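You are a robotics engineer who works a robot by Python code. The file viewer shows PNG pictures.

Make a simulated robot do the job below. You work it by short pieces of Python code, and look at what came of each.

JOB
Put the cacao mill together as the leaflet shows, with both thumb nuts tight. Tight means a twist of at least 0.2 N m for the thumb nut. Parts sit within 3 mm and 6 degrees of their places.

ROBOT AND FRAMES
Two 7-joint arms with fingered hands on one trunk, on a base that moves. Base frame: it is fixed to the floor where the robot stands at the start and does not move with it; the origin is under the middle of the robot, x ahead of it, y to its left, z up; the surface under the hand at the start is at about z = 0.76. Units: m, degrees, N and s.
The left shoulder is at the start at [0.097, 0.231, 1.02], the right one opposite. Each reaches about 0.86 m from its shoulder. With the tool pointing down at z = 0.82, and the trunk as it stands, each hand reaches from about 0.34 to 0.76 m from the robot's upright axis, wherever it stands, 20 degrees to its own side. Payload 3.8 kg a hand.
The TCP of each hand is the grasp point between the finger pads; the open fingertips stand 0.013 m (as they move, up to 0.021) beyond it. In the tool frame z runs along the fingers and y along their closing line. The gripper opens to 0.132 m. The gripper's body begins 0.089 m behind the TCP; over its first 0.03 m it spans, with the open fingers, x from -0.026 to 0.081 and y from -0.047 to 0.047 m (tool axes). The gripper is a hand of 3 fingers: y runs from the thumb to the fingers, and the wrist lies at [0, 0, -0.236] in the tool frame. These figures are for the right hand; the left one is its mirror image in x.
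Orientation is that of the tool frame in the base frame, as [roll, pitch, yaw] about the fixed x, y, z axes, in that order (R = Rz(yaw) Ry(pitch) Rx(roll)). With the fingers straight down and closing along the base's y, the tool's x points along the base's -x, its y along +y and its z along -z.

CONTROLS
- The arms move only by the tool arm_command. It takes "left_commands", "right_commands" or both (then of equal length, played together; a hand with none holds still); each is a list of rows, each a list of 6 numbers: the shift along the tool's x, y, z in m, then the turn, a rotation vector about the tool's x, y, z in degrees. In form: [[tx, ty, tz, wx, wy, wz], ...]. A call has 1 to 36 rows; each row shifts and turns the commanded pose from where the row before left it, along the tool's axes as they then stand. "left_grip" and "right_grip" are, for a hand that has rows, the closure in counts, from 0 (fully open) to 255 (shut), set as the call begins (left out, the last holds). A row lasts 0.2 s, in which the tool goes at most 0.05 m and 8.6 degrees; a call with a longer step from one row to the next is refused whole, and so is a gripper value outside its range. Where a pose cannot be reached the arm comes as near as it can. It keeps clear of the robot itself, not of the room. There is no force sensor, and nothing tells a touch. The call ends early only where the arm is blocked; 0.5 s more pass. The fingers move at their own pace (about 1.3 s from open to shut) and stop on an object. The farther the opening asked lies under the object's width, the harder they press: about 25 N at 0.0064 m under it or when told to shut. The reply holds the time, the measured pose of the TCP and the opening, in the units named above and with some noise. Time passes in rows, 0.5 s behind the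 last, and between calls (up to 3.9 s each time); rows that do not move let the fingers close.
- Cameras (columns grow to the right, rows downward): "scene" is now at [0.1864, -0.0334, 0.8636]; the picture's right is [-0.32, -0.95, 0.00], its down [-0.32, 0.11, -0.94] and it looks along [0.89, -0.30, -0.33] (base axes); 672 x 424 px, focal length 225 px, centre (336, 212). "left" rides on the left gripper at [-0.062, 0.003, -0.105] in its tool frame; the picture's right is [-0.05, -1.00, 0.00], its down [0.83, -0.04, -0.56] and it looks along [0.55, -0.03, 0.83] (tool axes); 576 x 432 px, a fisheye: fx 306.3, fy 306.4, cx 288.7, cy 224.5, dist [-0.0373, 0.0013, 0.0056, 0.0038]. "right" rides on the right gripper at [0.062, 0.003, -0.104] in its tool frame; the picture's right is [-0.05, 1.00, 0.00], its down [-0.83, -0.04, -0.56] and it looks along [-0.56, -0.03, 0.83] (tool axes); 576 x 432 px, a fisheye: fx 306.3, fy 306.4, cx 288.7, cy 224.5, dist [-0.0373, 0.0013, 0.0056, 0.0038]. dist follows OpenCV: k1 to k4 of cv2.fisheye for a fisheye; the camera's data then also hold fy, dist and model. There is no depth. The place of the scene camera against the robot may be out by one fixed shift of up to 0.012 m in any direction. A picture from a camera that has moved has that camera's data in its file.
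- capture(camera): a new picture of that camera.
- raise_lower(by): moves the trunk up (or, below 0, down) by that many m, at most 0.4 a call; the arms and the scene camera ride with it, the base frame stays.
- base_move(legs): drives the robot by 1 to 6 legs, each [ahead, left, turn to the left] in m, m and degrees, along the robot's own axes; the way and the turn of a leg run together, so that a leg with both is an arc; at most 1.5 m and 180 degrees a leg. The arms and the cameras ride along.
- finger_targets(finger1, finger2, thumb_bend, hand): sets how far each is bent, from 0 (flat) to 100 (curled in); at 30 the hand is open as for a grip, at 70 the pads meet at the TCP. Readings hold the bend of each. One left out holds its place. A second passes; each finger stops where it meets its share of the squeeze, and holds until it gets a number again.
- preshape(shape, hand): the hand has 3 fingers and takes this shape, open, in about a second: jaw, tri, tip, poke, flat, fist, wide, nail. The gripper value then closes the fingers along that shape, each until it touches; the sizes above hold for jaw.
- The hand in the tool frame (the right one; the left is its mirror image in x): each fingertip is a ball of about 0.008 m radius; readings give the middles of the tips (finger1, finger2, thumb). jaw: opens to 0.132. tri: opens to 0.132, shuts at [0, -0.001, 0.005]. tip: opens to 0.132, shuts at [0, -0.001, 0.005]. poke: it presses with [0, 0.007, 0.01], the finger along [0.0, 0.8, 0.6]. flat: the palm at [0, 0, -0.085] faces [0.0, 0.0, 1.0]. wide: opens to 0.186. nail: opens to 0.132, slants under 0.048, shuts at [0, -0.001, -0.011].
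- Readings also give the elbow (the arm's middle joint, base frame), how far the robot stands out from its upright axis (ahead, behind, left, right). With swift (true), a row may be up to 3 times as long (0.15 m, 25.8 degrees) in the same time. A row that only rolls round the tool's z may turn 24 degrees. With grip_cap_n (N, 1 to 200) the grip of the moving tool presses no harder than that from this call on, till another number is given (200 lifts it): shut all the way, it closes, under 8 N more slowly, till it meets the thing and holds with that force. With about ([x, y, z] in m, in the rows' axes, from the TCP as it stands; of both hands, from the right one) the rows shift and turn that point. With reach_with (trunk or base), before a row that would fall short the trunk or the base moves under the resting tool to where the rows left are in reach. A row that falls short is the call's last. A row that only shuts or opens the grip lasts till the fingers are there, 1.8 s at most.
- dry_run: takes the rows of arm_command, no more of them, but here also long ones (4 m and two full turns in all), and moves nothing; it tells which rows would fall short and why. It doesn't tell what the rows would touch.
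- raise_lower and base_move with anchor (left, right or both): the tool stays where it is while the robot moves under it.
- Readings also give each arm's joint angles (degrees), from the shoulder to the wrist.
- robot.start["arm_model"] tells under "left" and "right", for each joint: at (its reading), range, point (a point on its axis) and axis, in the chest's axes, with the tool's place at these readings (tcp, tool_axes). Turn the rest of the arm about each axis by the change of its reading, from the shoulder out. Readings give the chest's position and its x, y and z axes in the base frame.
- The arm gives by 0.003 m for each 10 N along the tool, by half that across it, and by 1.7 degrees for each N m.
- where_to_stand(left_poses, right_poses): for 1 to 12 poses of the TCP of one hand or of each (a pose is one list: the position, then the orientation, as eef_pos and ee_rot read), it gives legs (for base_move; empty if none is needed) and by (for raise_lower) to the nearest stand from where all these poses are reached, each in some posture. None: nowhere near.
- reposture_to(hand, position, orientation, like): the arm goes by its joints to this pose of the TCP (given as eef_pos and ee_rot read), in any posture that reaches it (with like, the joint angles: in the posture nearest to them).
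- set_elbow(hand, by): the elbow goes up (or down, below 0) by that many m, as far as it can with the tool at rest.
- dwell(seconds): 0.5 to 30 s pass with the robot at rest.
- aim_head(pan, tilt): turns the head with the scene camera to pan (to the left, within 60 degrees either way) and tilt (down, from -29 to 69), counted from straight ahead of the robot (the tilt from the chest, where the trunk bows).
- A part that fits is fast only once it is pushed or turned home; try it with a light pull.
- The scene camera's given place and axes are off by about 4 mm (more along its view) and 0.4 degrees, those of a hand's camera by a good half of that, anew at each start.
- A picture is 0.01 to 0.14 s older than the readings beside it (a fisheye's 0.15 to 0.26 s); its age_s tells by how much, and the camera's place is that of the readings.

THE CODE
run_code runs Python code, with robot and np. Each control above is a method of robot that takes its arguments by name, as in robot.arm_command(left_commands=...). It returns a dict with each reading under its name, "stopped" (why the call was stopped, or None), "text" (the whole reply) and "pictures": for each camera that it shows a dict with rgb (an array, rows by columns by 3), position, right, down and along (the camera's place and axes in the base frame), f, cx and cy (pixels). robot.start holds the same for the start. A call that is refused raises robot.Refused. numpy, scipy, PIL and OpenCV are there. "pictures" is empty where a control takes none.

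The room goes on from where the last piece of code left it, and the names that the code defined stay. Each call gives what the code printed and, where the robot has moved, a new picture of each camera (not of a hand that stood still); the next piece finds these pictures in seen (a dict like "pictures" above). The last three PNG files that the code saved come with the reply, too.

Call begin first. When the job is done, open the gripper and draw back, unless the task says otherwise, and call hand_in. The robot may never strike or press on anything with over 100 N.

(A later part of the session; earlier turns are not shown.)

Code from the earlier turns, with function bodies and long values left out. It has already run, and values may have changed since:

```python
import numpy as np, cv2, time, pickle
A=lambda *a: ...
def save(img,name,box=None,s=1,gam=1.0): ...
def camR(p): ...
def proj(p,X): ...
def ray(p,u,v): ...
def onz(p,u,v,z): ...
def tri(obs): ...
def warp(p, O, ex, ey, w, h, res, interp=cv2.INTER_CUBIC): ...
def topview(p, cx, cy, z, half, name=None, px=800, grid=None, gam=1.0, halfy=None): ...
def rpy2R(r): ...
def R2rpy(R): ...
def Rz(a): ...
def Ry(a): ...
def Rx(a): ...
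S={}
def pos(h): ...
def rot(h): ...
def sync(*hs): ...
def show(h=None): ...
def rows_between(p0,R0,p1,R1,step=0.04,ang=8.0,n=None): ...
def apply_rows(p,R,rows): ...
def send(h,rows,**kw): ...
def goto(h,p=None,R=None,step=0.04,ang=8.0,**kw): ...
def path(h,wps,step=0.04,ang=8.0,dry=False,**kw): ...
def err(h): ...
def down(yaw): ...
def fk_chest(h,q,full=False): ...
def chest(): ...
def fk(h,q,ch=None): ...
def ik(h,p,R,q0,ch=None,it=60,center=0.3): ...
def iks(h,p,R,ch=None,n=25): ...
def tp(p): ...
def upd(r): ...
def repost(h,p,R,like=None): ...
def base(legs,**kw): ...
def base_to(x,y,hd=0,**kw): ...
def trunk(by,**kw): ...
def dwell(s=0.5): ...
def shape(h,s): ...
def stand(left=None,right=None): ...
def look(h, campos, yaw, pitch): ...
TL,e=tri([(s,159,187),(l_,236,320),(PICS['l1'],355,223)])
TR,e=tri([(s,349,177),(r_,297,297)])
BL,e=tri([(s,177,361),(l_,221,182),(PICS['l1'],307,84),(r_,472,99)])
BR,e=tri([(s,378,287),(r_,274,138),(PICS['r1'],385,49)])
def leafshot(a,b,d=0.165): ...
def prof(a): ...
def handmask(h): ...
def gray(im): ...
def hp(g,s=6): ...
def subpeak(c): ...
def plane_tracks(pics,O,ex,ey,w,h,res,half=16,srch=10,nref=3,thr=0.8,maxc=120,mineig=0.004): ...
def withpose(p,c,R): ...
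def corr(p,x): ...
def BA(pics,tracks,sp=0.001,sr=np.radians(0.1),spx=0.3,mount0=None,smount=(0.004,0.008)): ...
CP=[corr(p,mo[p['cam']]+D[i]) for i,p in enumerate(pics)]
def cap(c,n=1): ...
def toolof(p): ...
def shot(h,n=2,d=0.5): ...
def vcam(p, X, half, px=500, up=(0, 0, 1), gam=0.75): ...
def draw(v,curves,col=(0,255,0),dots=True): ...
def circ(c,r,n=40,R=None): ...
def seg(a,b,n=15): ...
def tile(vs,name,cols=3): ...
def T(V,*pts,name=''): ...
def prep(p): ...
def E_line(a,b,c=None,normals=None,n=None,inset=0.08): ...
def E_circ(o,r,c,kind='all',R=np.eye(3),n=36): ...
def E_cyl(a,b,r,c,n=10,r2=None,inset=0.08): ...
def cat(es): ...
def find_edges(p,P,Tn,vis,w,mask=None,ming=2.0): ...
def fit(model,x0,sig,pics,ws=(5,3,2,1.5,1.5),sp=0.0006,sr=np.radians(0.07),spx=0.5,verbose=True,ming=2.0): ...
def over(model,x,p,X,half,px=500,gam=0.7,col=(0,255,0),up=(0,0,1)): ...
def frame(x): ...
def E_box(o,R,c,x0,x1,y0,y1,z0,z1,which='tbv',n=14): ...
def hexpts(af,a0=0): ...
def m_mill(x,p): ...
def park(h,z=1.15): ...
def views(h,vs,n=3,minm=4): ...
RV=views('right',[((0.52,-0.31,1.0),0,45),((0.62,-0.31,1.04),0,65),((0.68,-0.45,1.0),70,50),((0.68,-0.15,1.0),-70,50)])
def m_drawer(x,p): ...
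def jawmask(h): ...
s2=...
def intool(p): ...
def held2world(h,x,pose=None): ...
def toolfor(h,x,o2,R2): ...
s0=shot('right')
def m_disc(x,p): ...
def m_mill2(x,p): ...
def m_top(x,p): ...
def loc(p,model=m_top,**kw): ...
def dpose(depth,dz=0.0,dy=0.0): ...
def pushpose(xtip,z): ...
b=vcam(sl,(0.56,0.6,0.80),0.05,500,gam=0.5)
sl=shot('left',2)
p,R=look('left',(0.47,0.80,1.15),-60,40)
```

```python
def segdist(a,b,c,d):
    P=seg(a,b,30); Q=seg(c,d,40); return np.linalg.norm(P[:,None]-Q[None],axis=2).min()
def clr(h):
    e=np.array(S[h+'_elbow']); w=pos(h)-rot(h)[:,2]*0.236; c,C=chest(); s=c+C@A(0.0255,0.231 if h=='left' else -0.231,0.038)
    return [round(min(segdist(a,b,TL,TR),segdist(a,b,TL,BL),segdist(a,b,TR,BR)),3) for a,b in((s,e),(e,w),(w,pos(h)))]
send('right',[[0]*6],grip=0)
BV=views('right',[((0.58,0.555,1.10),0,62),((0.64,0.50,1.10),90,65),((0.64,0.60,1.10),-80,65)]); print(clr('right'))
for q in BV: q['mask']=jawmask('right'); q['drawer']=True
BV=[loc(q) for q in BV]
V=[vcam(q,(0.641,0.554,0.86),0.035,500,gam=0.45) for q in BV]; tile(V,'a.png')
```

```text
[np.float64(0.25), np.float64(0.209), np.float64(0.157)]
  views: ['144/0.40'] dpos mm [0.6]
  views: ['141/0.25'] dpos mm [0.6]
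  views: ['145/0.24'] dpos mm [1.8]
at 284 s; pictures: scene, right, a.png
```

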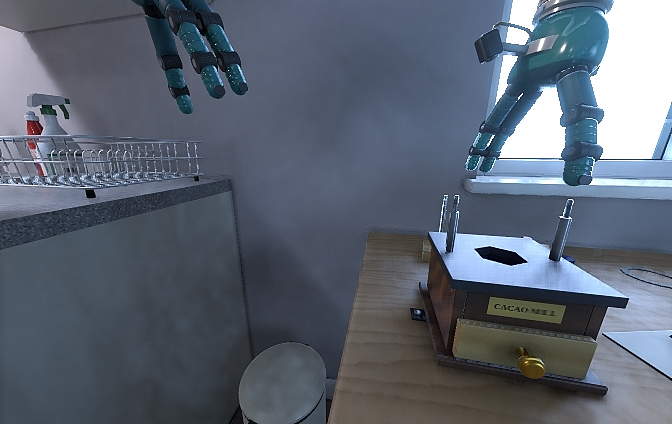

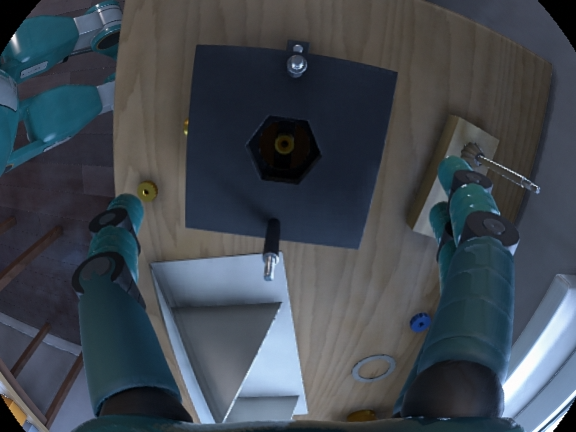

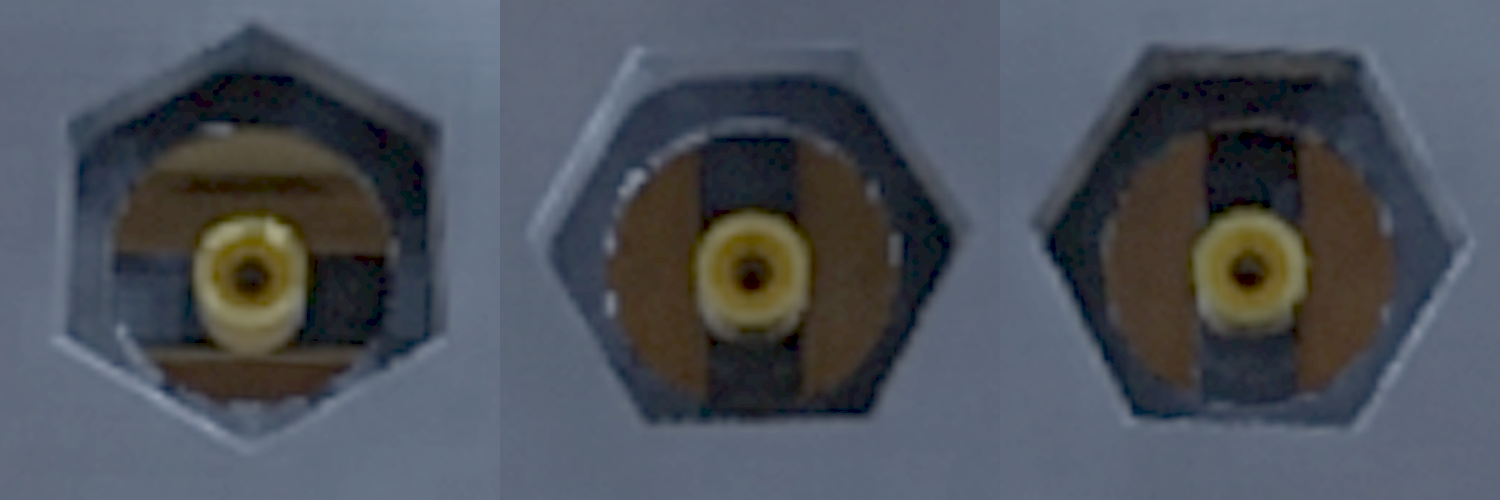

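```python
def m_bear(x,p): return [E_circ(A(x['x'],x['y'],x['z']),x['r'],p['position'],'far'),E_circ(A(x['x'],x['y'],x['z']),x['ri'],p['position'])]
BE,_=fit(m_bear,dict(x=0.641,y=0.554,z=0.849,r=0.0082,ri=0.0056),dict(x=0.002,y=0.002,z=0.003,r=0.001,ri=0.001),BV+[CP[15],CP[13]],ws=(2,1.5,1),sp=0)
goto('right',A(0.70,0.56,1.03),down(0))
PV=views('right',[((0.745,0.57,1.02),0,40),((0.80,0.48,1.03),60,45),((0.78,0.63,1.03),-40,45)]); print(clr('right'))
for q in PV: q['mask']=jawmask('right')
V=[vcam(q,(0.8605,0.57,0.895),0.025,500,gam=0.6) for q in PV]+[vcam(q,(0.8605,0.57,0.80),0.035,500,gam=0.6) for q in PV]; tile(V,'a.png')
```

```text
x=0.6412(0.0001) y=0.5540(0.0001) z=0.8476(0.0002) r=0.0081(0.0001) ri=0.0057(0.0000)
  views: ['55/0.19', '55/0.18', '50/0.08', '38/0.36', '45/0.43'] dpos mm 
[np.float64(0.203), np.float64(0.199), np.float64(0.28)]
at 294 s; pictures: scene, right, a.png
```

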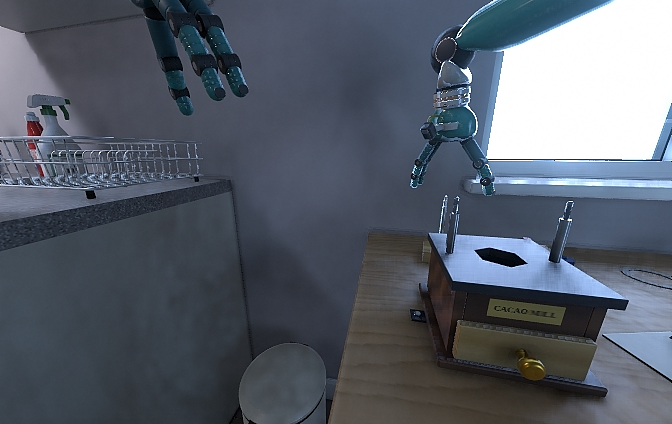

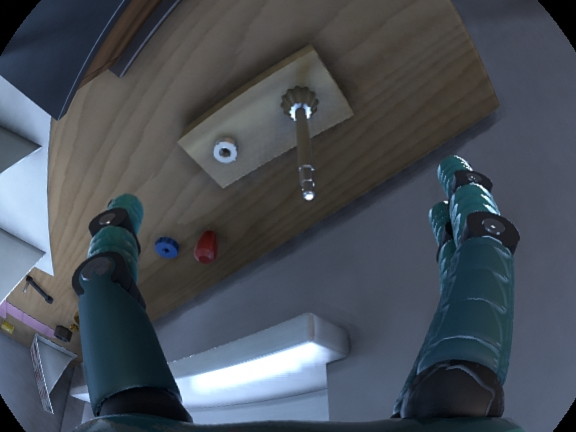

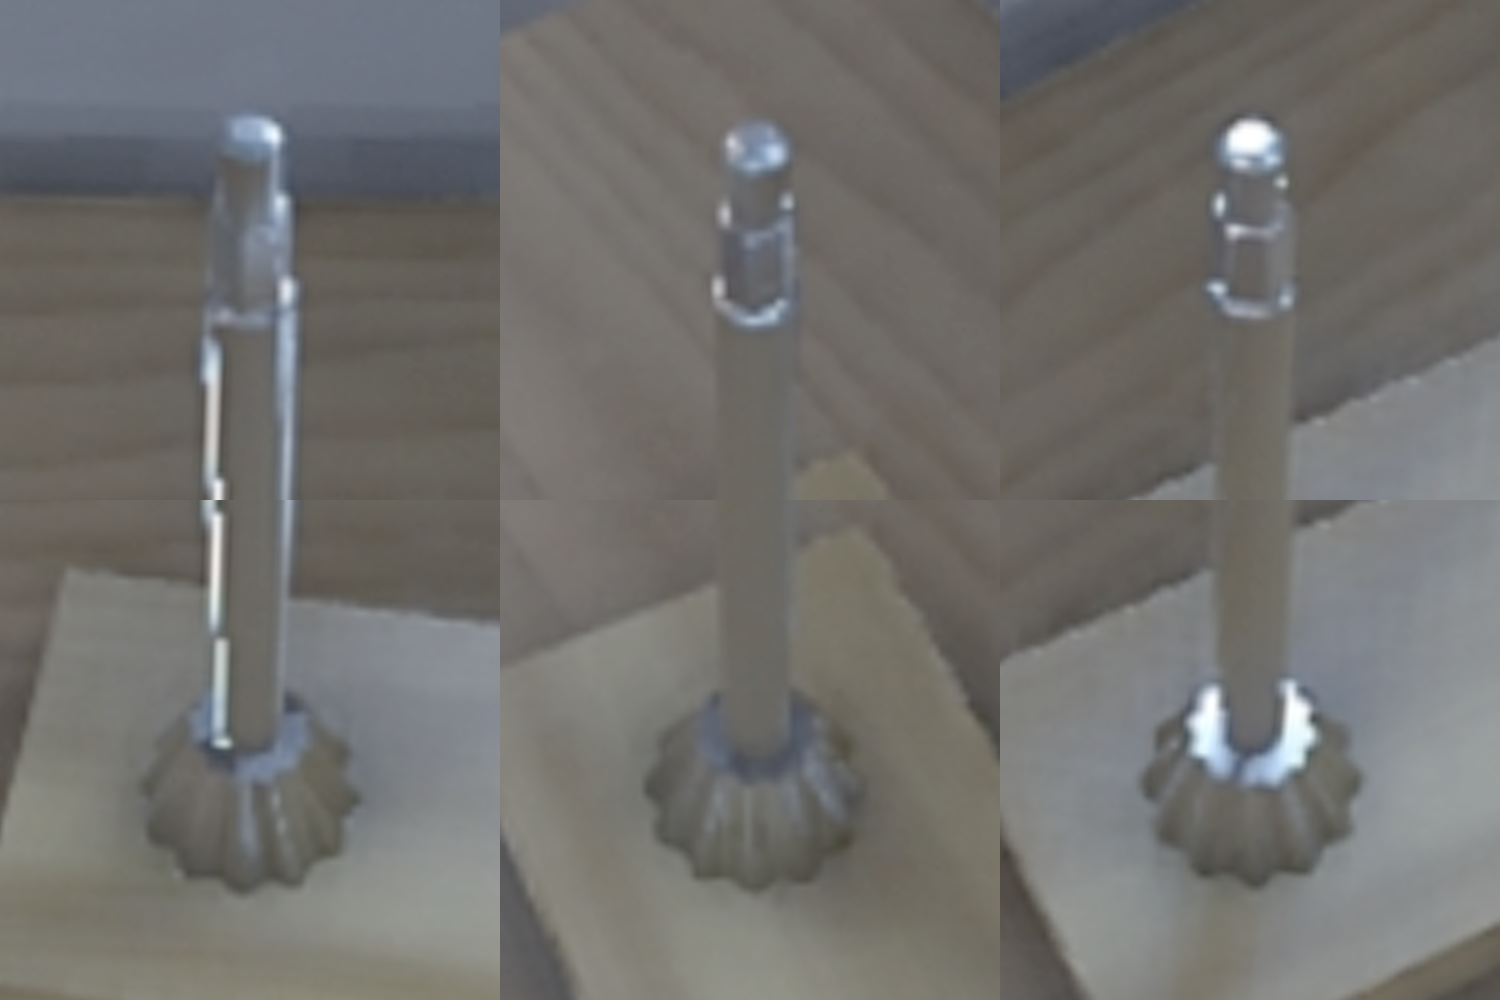

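```python
sp_top=T(V,(254,133),(757,143),(1251,137),name='top'); sp_c=T(V,(249,740),(755,738),(1250,730),name='cone top')
goto('right',A(0.8605,0.57,0.95),down(-45)); 
KV=[]
goto('right',A(0.8605,0.57,0.86),down(-45),step=0.015); print(clr('right'))
for yw in(-45,-30,-15,0,15,30):
    goto('right',None,down(yw)); q=shot('right',3); q['mask']=jawmask('right'); KV.append(q)
print(clr('right'),err('right'))
V=[vcam(q,(0.8605,0.57,0.896),0.013,300,gam=0.6) for q in KV]
V+=[vcam(q,(0.7545,-0.1535,0.772),0.02,300,gam=0.5,up=(1,0,0)) for q in (RV[3],s0,s2,RV[1])]
tile(V,'a.png',5)
```

```text
top [0.861  0.5695 0.911 ] [[1.5, -4.2], [0.4, 0.1], [0.4, 4.7]]
cone top [0.861  0.5697 0.8036] [[3.2, -5.5], [-0.6, 0.7], [-0.4, 5.7]]
[np.float64(0.154), np.float64(0.151), np.float64(0.296)]
[np.float64(0.143), np.float64(0.141), np.float64(0.295)] (array([-1.5366,  0.0202, -1.1   ]), array([-0.2599, -0.1498, -0.1   ]))
at 305 s; pictures: scene, right, a.png
```

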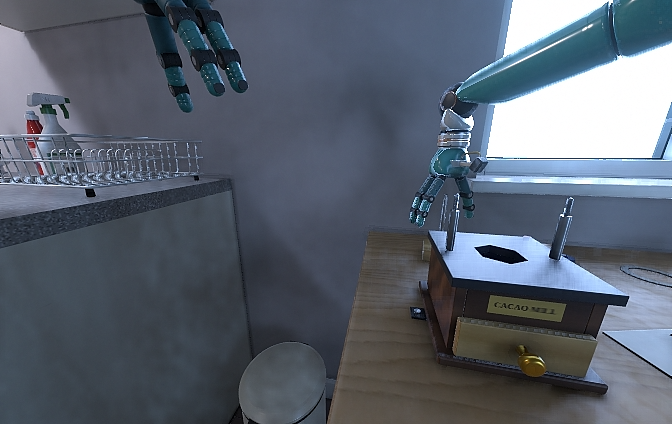

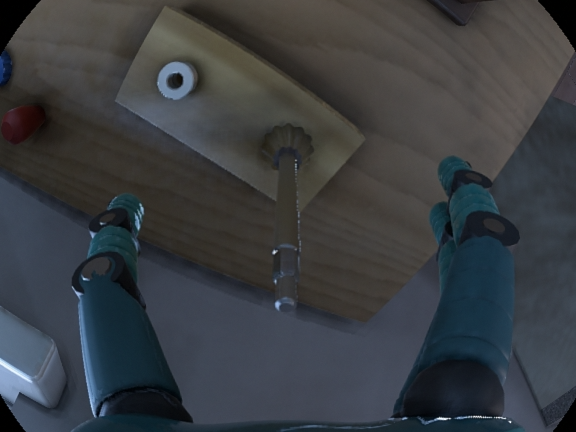

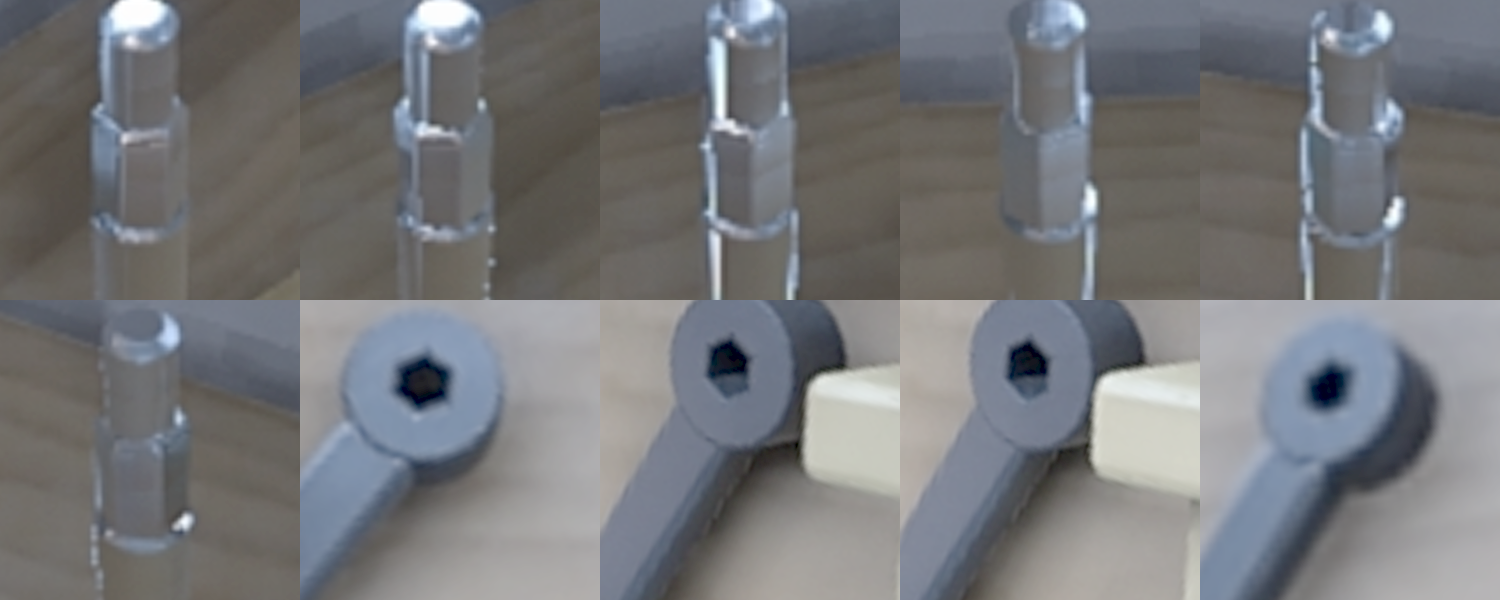

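```python
c1,e=tri([(V[6],122,83),(V[7],129,67),(V[9],128,88)]); print(c1,e)
def m_crank(x,p):
    c=p['position']; o,R=frame(x); W=lambda *a:o+R@A(*a); ex,ey,ez=R.T
    es=[E_circ(o,x['r'],c,'all',R)]
    if not p.get('nohole'):
        H=hexpts(x['af'],x['ha'])
        for i in range(6): es.append(E_line(W(*H[i]),W(*H[i+1]),c,[ez],4,0.25))
    for s in(1,-1): es.append(E_line(W(0.014,s*x['w'],-x['d']),W(x['L']-0.01,s*x['w'],-x['d']),c,[ez]))
    es+=E_cyl(W(x['L'],0,0.004),W(x['L'],0,x['ph']),x['pr'],c,6)
    return es
ims=[topview(q,0.725,-0.13,c1[2],0.06,px=500,grid=0.02,gam=0.6) for q in (RV[3],s0,RV[1])]; tile(ims,'a.png')
```

```text
[ 0.7648 -0.1495  0.7711] [[-1.6, -3.7], [2.3, 3.1], [-0.2, 0.4]]
at 305 s; pictures: a.png
```

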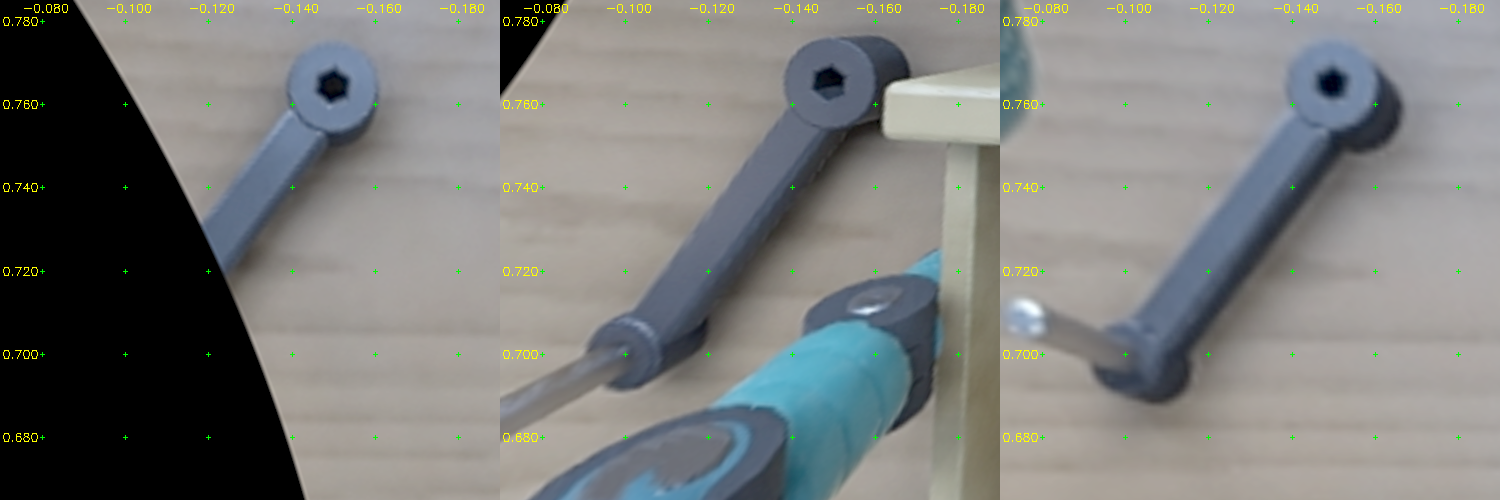

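```python
def m_shaft(x,p):
    c=p['position']; o,R=frame(x); W=lambda *a:o+R@A(*a)
    es=E_cyl(W(0,0,-0.10),W(0,0,-x['lo']),x['r'],c,14,inset=0.03) if not p.get('noshaft') else []
    if not p.get('nopin'): es+=E_cyl(W(0,0,-0.010),W(0,0,-0.002),x['rp'],c,4)
    return es
SP,_=fit(m_shaft,dict(x=0.861,y=0.5696,z=0.911,rx=0,ry=0,r=0.0043,rp=0.003,lo=0.024),dict(x=0.002,y=0.002,rx=1,ry=1,r=0.001,rp=0.001),KV+PV,ws=(3,2,1.5))
Rg=down(-14.3); g=A(SP['x'],SP['y'],0.885)-0.0045*Rg[:,1]
goto('right',g,Rg,step=0.01); send('right',[[0]*6]*3,grip=205,grip_cap_n=6)
p,R=look('left',(0.66,0.80,1.0),-45,22); print(ik('left',p,R,S['left_joint angles']))
goto('left',p,R); print(clr('right'),err('right'),err('left'))
q=shot('right'); sl=cap('left',2)
tile([vcam(q,g,0.03,500,gam=0.6),vcam(sl,g+A(0,0,-0.03),0.08,500,gam=0.6)],'a.png')
```

```text
x=0.8608(0.0004) y=0.5699(0.0002) rx=-0.0826(0.0452) ry=-0.0468(0.0838) r=0.0042(0.0000) rp=0.0027(0.0000)
  views: ['35/0.28', '36/0.39', '36/0.31', '35/0.45', '34/0.36', '36/0.41', '36/0.25', '34/0.36', '35/0.29'] dpos mm [0.4 0.3 0.5 0.1 0.1 0.8 0.3 0.2 0.4]
(array([107.0281,  20.8024, -64.799 ,  67.6938,  85.0038, -62.59  , -93.4186]), np.float64(5.703692746611686e-16), np.float64(43.80237301400271), array([0.4064, 0.9941, 1.1123]))
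[np.float64(0.158), np.float64(0.156), np.float64(0.293)] (array([-1.1214,  0.2734,  0.6   ]), array([-0.0721,  0.1217, -0.0999])) (array([-0.0358, -2.4409, -0.4057]), array([-0.1413, -0.1415,  0.1   ]))
at 312 s; pictures: scene, right, left, a.png
```

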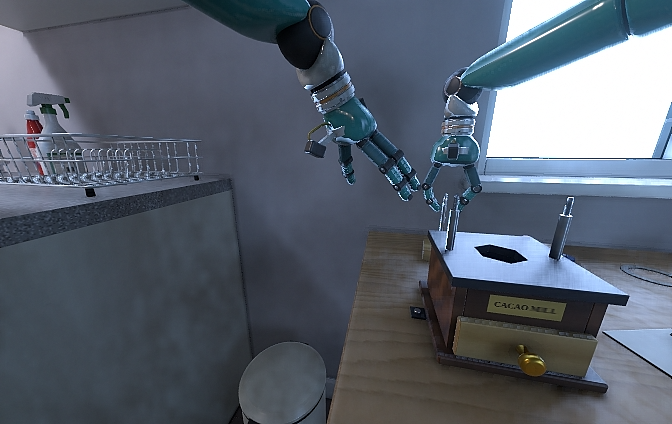

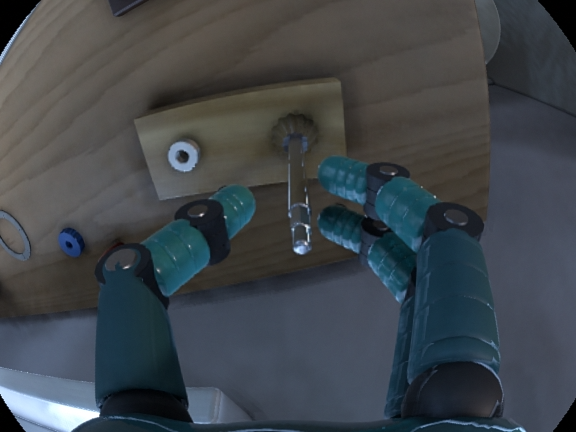

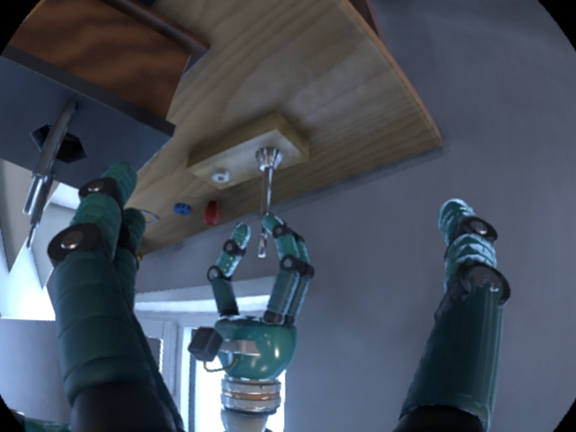

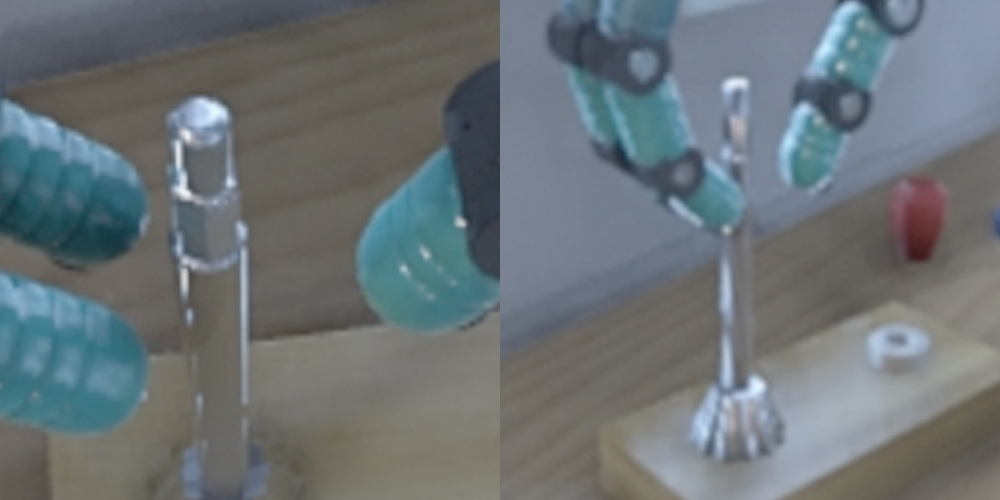

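```python
ims=[]
for gv in(238,248,255):
    send('right',[[0]*6]*5,grip=gv,grip_cap_n=5); q=shot('right'); print(gv,S['right_width'],S['right_fingertips'],S['right_bend'])
    ims.append(vcam(q,g,0.03,500,gam=0.6))
tile(ims,'a.png')
```

```text
238 0.0089 [[0.0126, 0.0121, 0.0048], [-0.0115, 0.0118, 0.0053], [0.0001, -0.0128, 0.0043]] [67.0, 67.0, 67.0]
248 0.0033 [[0.0115, 0.0083, 0.0049], [-0.0117, 0.0108, 0.0055], [0.0002, -0.01, 0.0044]] [69.0, 69.0, 69.0]
255 0.0002 [[0.0121, 0.0046, 0.0054], [-0.012, 0.0054, 0.005], [-0.0005, -0.0039, 0.0037]] [71.0, 71.0, 70.0]
at 318 s; pictures: scene, right, a.png
```

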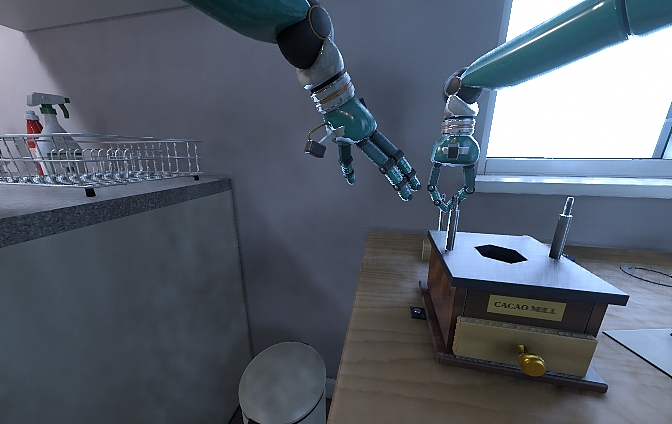

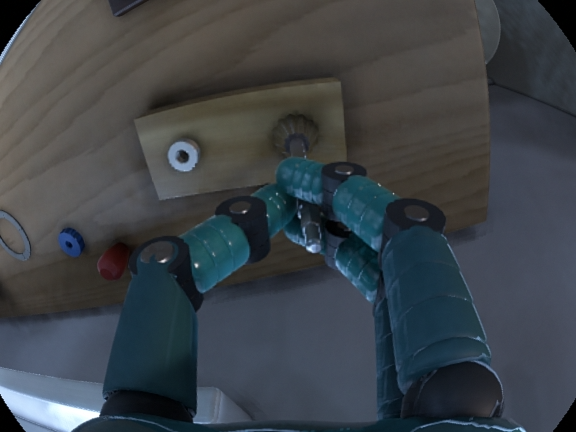

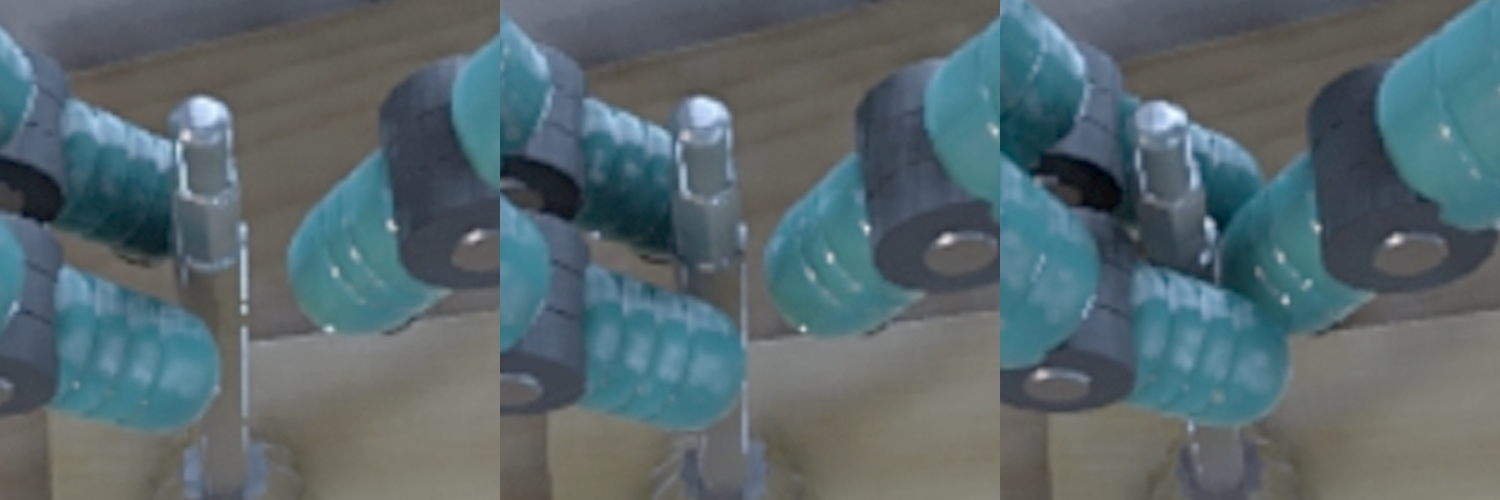

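```python
for gv in(246,235,200): send('right',[[0]*6]*4,grip=gv,grip_cap_n=5)
q=shot('right'); q['mask']=jawmask('right'); a=vcam(q,g,0.03,500,gam=0.6)
goto('right',g+A(0,0,0.06),step=0.015)
send('right',[[0]*6],grip=0)
q=shot('right'); q['mask']=jawmask('right')
sl=cap('left',2)
tile([a,over(m_shaft,SP,q,g,0.04,500),over(m_shaft,SP,sl,g+A(0,0,-0.03),0.08,500)],'a.png')
goto('right',A(0.66,0.5,1.13),down(0))
p,R=look('left',(0.55,0.85,1.15),-45,40); goto('left',p,R)
def side(h,hd,pitch=70): return Rz(hd)@Ry(-pitch)@down(0 if h=='left' else 180)
```

```text
at 330 s; pictures: scene, right, left, a.png
```

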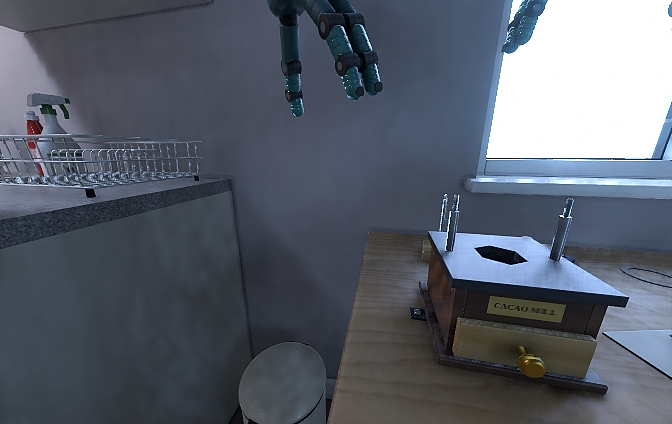

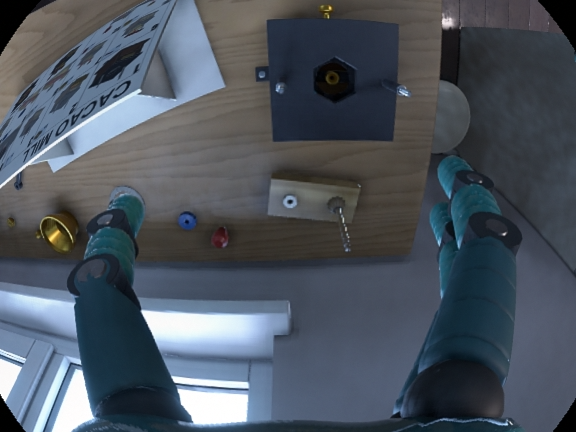

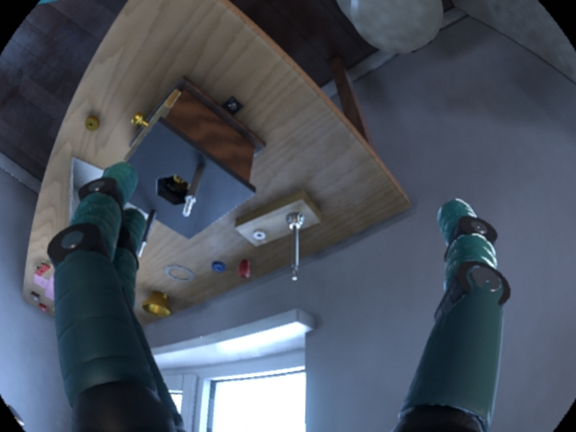

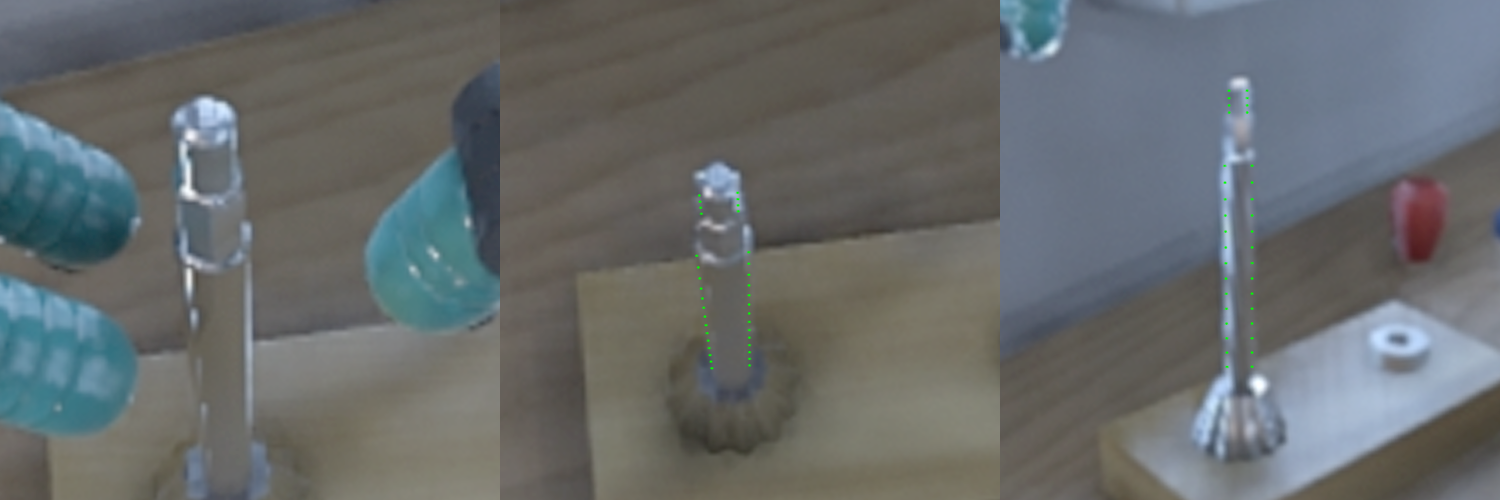

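```python
park('right'); base([[0,0,-26.5]]); base_to(0.15,0.54,-8); show()
G=A(0.8608,0.5699,0.872)
R=side('left',-70,72)
for q,m,el in iks('left',G,R): print('  ',np.round(q),round(m),np.round(el,2))
for q,m,el in iks('left',G+A(0,0,0.16),R): print(' up ',np.round(q),round(m),np.round(el,2))
c,C=chest()
for q,m,el in iks('left',A(0.641,0.554,0.94),side('left',3.7,72),ch=(A(-0.06,0.42,c[2]),Ry(21.5))): print(' place ',np.round(q),round(m),np.round(el,2))
```

```text
left [0.6258 0.394  1.0651] [179.9 -16.5 -79.5] w 0.1314 q [143.  40. -98.  86. 126. -65. -92.] elb [0.53 0.74 1.32]
right [0.4835 0.1655 1.1494] [-179.8    9.9  172. ] w 0.1299 q [ 140.  103.  -80.  117.  118. -105.  -42.] elb [0.23 0.   1.26]
base [ 0.154   0.5434 -7.9   ] trunk [-0.417, 0.065] out [0.573, 0.28, 0.32, 0.595]
   [ 60.  34. -10.  64.  97. -58.  24.] 57 [0.5  0.86 0.92]
   [ 60.  21.  12.  64.  76. -72.  23.] 43 [0.49 0.8  0.9 ]
   [ 104.   55. -119.   65. -132.  -41.  -40.] 28 [0.56 0.88 1.12]
   [ 100.   56. -111.   65.   38.   38.  144.] 28 [0.56 0.89 1.11]
   [  60.   34.   -9.   64.  -83.   58. -156.] 16 [0.5  0.86 0.92]
   [ 81.  -4.  74.  65.  22. -99.   0.] 16 [0.51 0.66 0.95]
   [113.   7. 141.  65. 142.  93. 144.] 6 [0.56 0.65 1.1 ]
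 up  [ 70.  33.   4.  75.  81. -73.  46.] 42 [0.53 0.84 0.96]
 up  [  71.   46.  -16.   75.  -80.   58. -134.] 38 [0.53 0.9  1.  ]
 up  [ 125.   64. -126.   76. -141.  -38.  -23.] 21 [0.54 0.9  1.23]
 up  [ 124.   64. -123.   76.   36.   37.  159.] 13 [0.54 0.9  1.23]
 up  [132.   9. 140.  75. 131.  97. 152.] 7 [0.55 0.64 1.21]
 up  [ 115.   -3.  106.   76.  -17. -110.   -8.] 5 [0.54 0.61 1.11]
 place  [ 57.   5.  -5.  94. -20. -60. 115.] 28 [0.18 0.64 0.86]
 place  [ 119.   47. -117.   95.   15.  -63. -146.] 26 [0.29 0.74 1.19]
 place  [ 57.  -2.   2.  94. 158.  57. -73.] 6 [0.17 0.6  0.86]
at 335 s; pictures: scene, right, left
```

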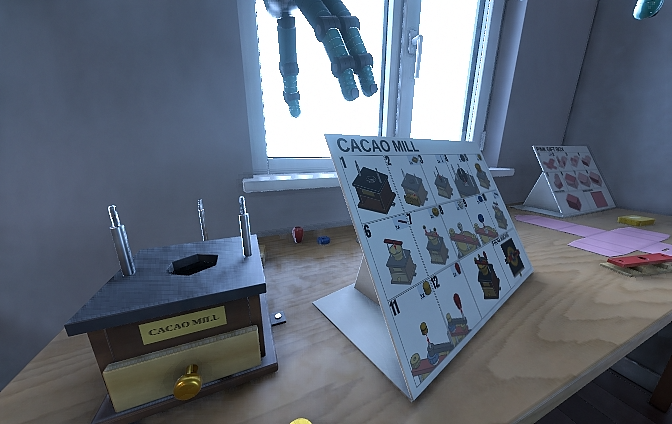

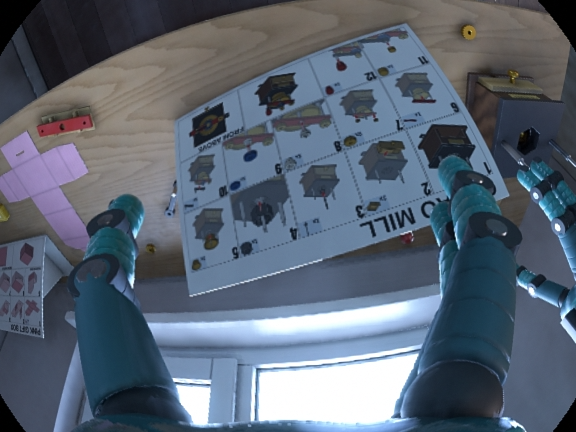

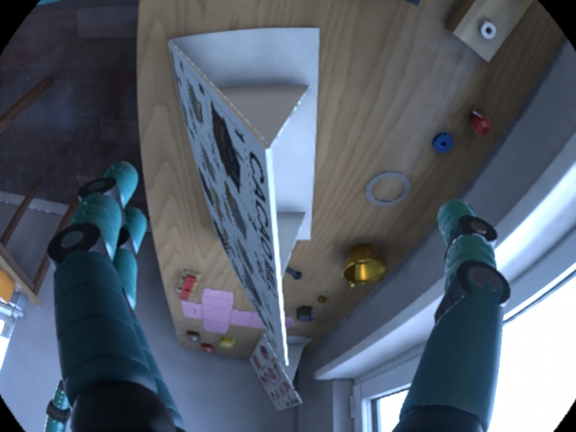

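```python
goto('left',A(0.64,0.42,1.12)); goto('left',A(0.70,0.68,1.10),Rz(-70)@Ry(-60)@down(180)); show('left')
def roll(h,deg,per=20,**kw):
    n=int(np.ceil(abs(deg)/per)); return send(h,[[0,0,0,0,0,deg/n]]*n,**kw)
for s in(1,-1): print(robot.dry_run(left_commands=[[0,0,0,0,0,s*20]]*9)['text'][:200])
```

```text
left [0.6984 0.6803 1.1013] [-179.7  -60.   -70.3] w 0.1314 q [ 112.  103.  -85.  112.  148.  -39. -140.] elb [0.39 1.05 1.22]
left hand would fall short: row 4, 5, 6, 7, 8, 9 (row 4: joint 7 at its end (1 is at the shoulder); short by 0.001 m and 15.0 degrees; another posture of the arm reaches the last pose; with reach_with
every row is in reach
left fingertips at the last pose, as now bent (base frame): [[0.97, 0.377, 1.108], [0.97, 0.389, 1.087], [0.821, 0.386, 1.098]]
at 338 s; pictures: scene, left
```

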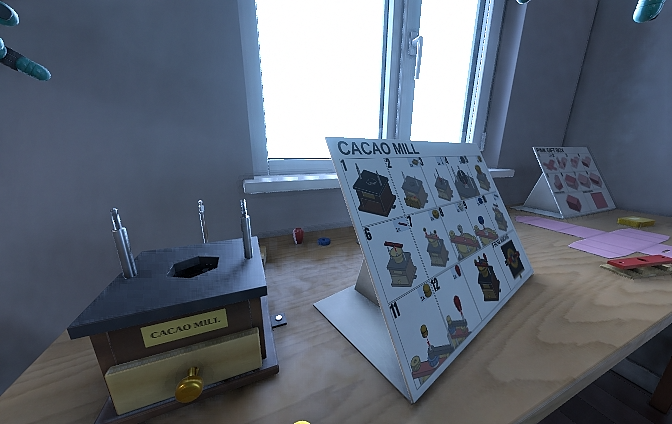

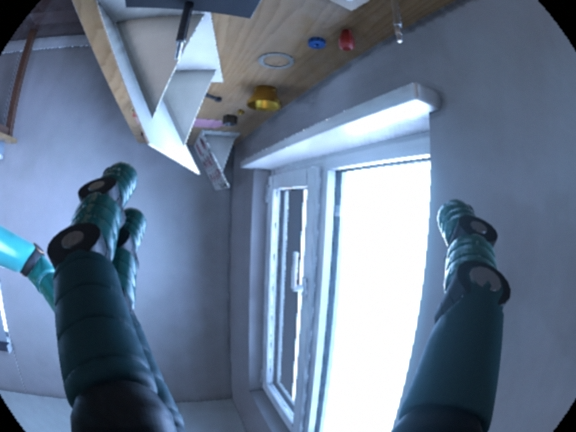

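```python
roll('left',-180,grip=150)
R=side('left',-70,72); zt=R[:,2]; hb=-A(zt[0],zt[1],0)/np.hypot(zt[0],zt[1])
goto('left',G+hb*0.07+A(0,0,0.14),R); show('left')
path('left',[(G+hb*0.07,R),(G,R),(G+A(0,0,0.16),R),(A(0.72,0.6,1.06),side('left',-35,72)),(A(0.72,0.554,1.06),side('left',3.7,72))],dry=True)
```

```text
left [0.8358 0.6351 1.0121] [-179.7   72.   110.2] w 0.0549 q [ 88.  76. -69.  81. 164. -37.  11.] elb [0.5  0.99 1.13]
9 every row is in reach
left fingertips at the last pose, as now bent (base frame): [[0.888, 0.295, 1.07], [0.881, 0.297, 1.047], [0.863, 0.228, 1.059]]
at 342 s; pictures: scene, left
```

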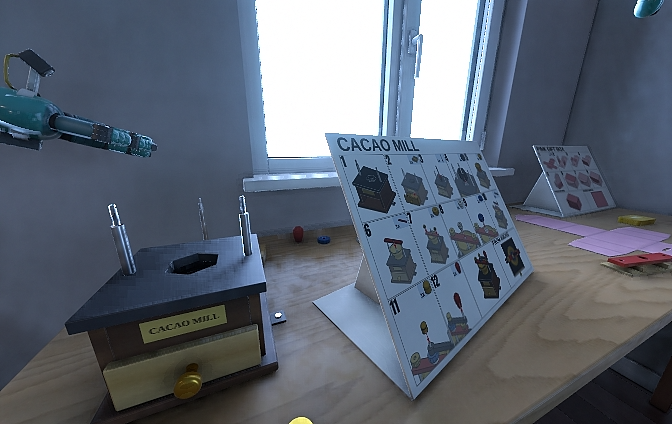

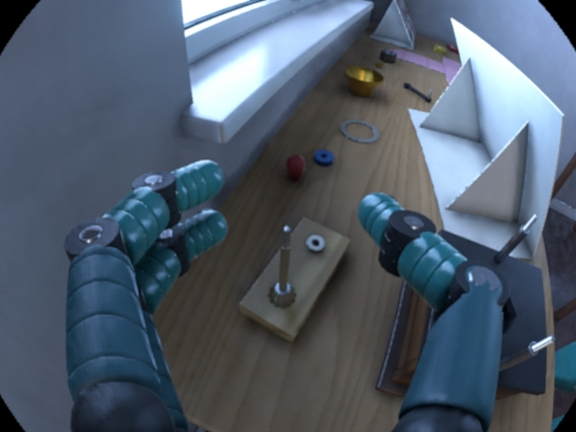

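```python
R=side('left',-70,80); zt=R[:,2]
goto('left',G+hb*0.06+A(0,0,0.05),R,step=0.03); goto('left',G+hb*0.04,R,step=0.02); q1=shot('left',3); q1['mask']=jawmask('left'); print(err('left'))
x,_=fit(m_shaft,SP,dict(x=0.003,y=0.003),[q1],ws=(5,3,2),sp=0)
goto('left',G-zt*0.0035,R,step=0.01); q2=shot('left',3); q2['mask']=jawmask('left'); print(err('left'))
x,_=fit(m_shaft,SP,dict(x=0.003,y=0.003),[q1,q2],ws=(5,3,2),sp=0)
tile([over(m_shaft,SP,q,G+A(0,0,-0.01),0.06,600) for q in(q1,q2)],'a.png'); show('left')
```

```text
(array([-1.1472, -0.2576,  0.2   ]), array([ 0.2069,  0.3031, -0.1812]))
x=0.8583(0.0005) y=0.5720(0.0015)
  views: ['35/0.59'] dpos mm 
(array([ 0.5041,  0.3134, -1.3078]), array([ 0.2131,  0.2866, -0.0828]))
x=0.8602(0.0003) y=0.5683(0.0009)
  views: ['32/0.86', '34/0.47'] dpos mm 
left [0.8601 0.5735 0.8713] [-178.9   79.7  111. ] w 0.0549 q [ 63.  45. -34.  61. 137. -44.   4.] elb [0.5  0.9  0.95]
at 347 s; pictures: scene, left, a.png
```

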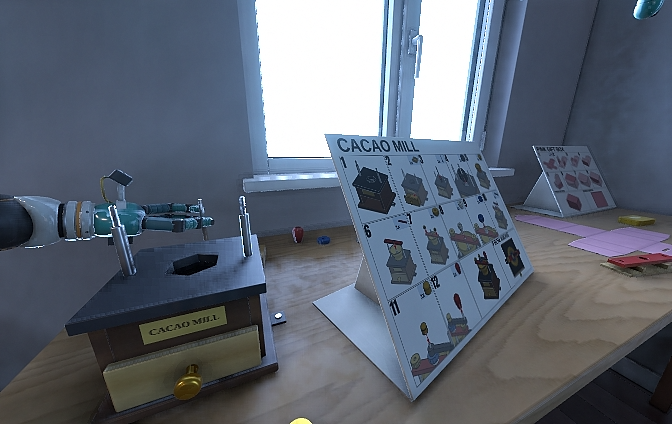

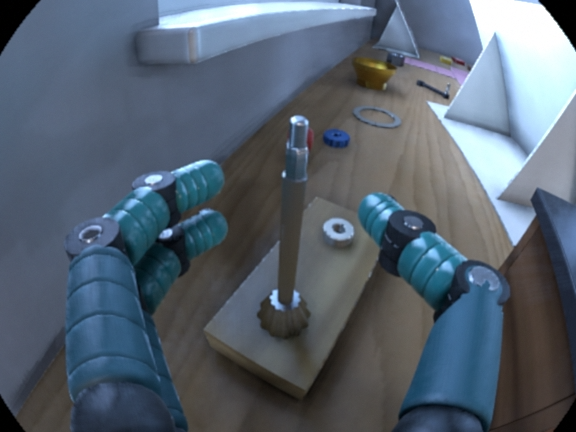

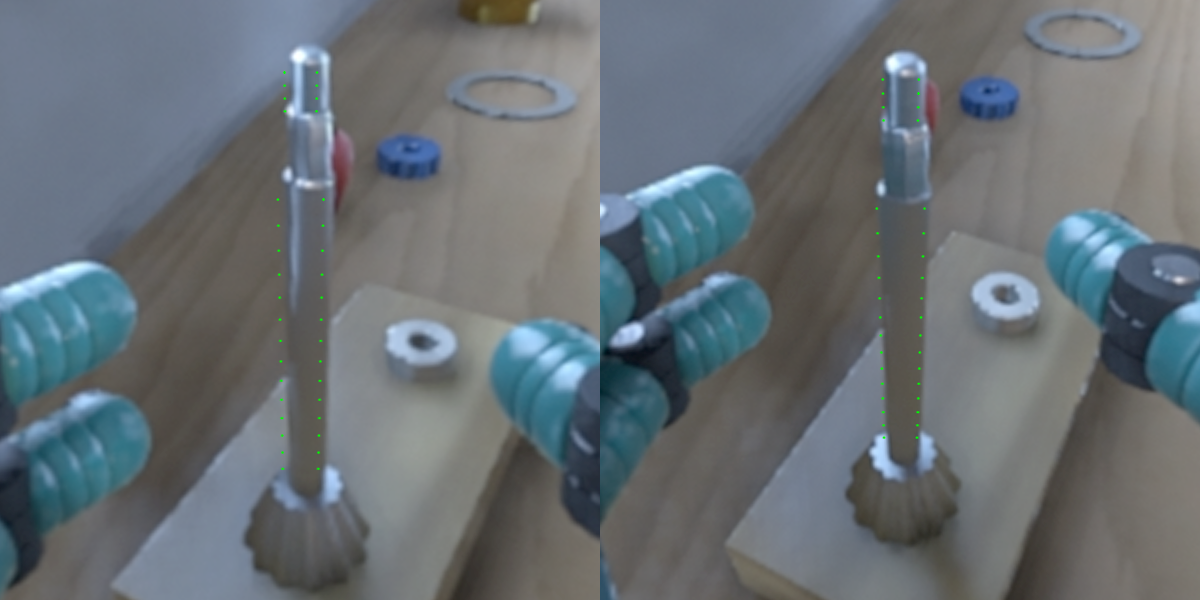

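```python
Gs=G-zt*0.0035+A(-0.0007,0,0); goto('left',Gs,R,grip=215,grip_cap_n=6); dwell(0.5)
send('left',[[0]*6]*5,grip=255,grip_cap_n=5); print(S['left_width'],S['left_fingertips'])
send('left',[[0]*6]*3,grip=255,grip_cap_n=14); print(S['left_width'],S['left_fingertips'])
q3=shot('left',2)
goto('left',Gs+A(0,0,0.008),step=0.002); q4=shot('left',2); print(S['left_width'],err('left'))
tile([vcam(intool(q),(0,0,0),0.06,600,up=-A(1,0,0)*-1) for q in(q3,q4)],'a.png')
```

```text
0.0063 [[-0.0119, 0.0108, 0.0049], [0.0117, 0.0113, 0.0049], [-0.0005, -0.0112, 0.0035]]
0.0065 [[-0.0125, 0.0104, 0.0051], [0.0117, 0.0113, 0.0049], [-0.0001, -0.0103, 0.0036]]
0.0068 (array([ 0.435 , -1.0462, -0.4078]), array([0.1385, 0.2012, 0.0124]))
at 353 s; pictures: scene, left, a.png
```

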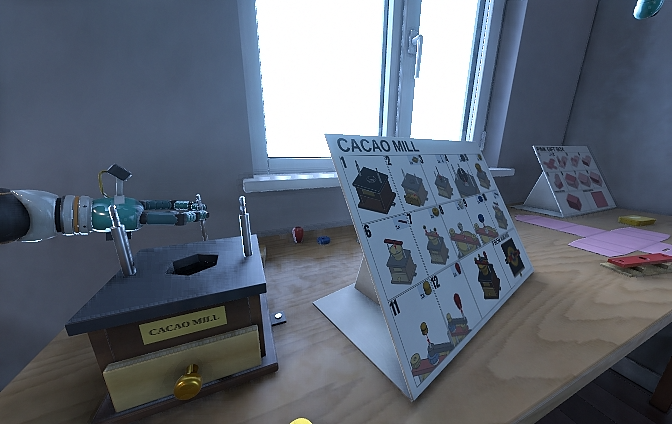

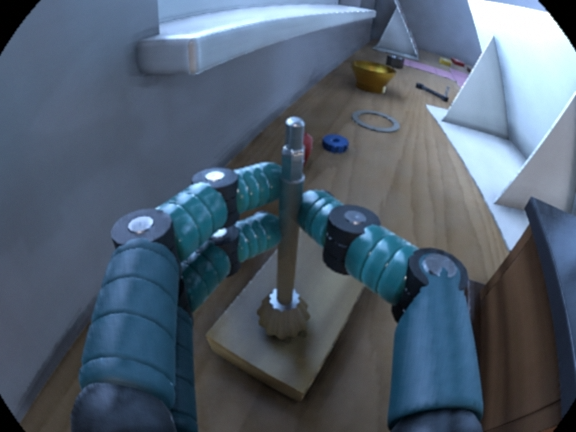

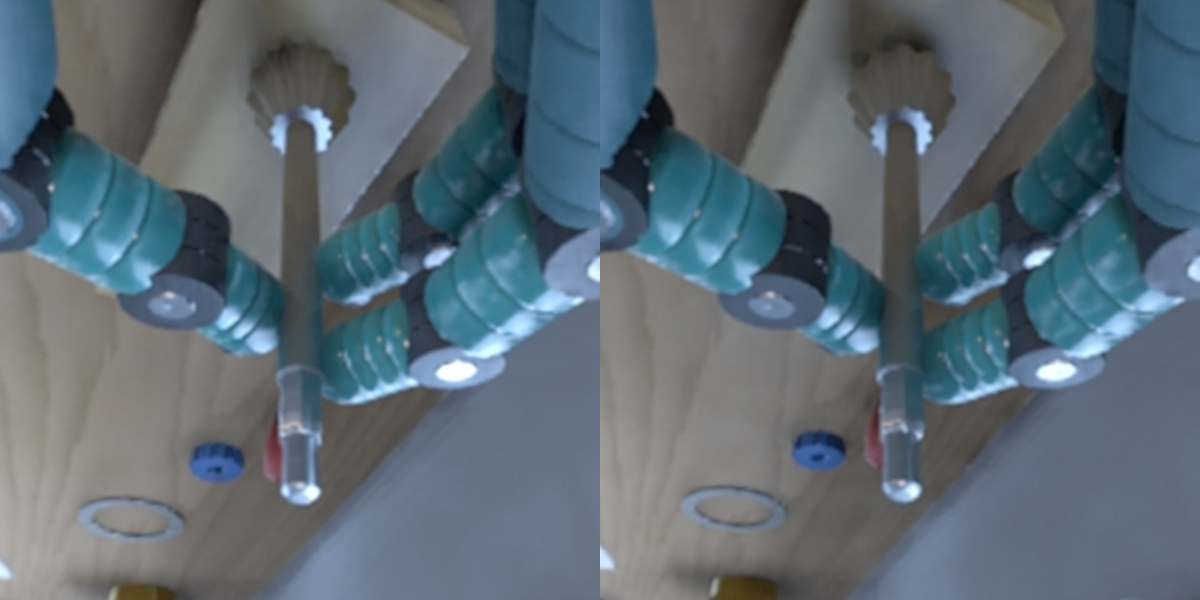

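```python
goto('left',Gs+A(0,0,0.035),step=0.004); goto('left',Gs+A(0,0,0.2),step=0.02)
goto('left',A(0.78,0.62,1.12),side('left',-40,80),step=0.02,ang=4)
base_to(0.0,0.45,0); show()
```

```text
left [0.6131 0.6151 1.1216] [179.6  80.  147.5] w 0.006 q [ 151.   85. -138.  123.  154.   25.   50.] elb [0.22 0.93 1.29]
right [0.3819 0.1209 1.1491] [-179.8    9.7 -179.8] w 0.1299 q [ 140.  103.  -80.  117.  117. -105.  -42.] elb [ 0.15 -0.07  1.26]
base [0.0039 0.4457 0.5   ] trunk [-0.418, 0.064] out [0.631, 0.28, 0.555, 0.596]
at 362 s; pictures: scene, right, left
```

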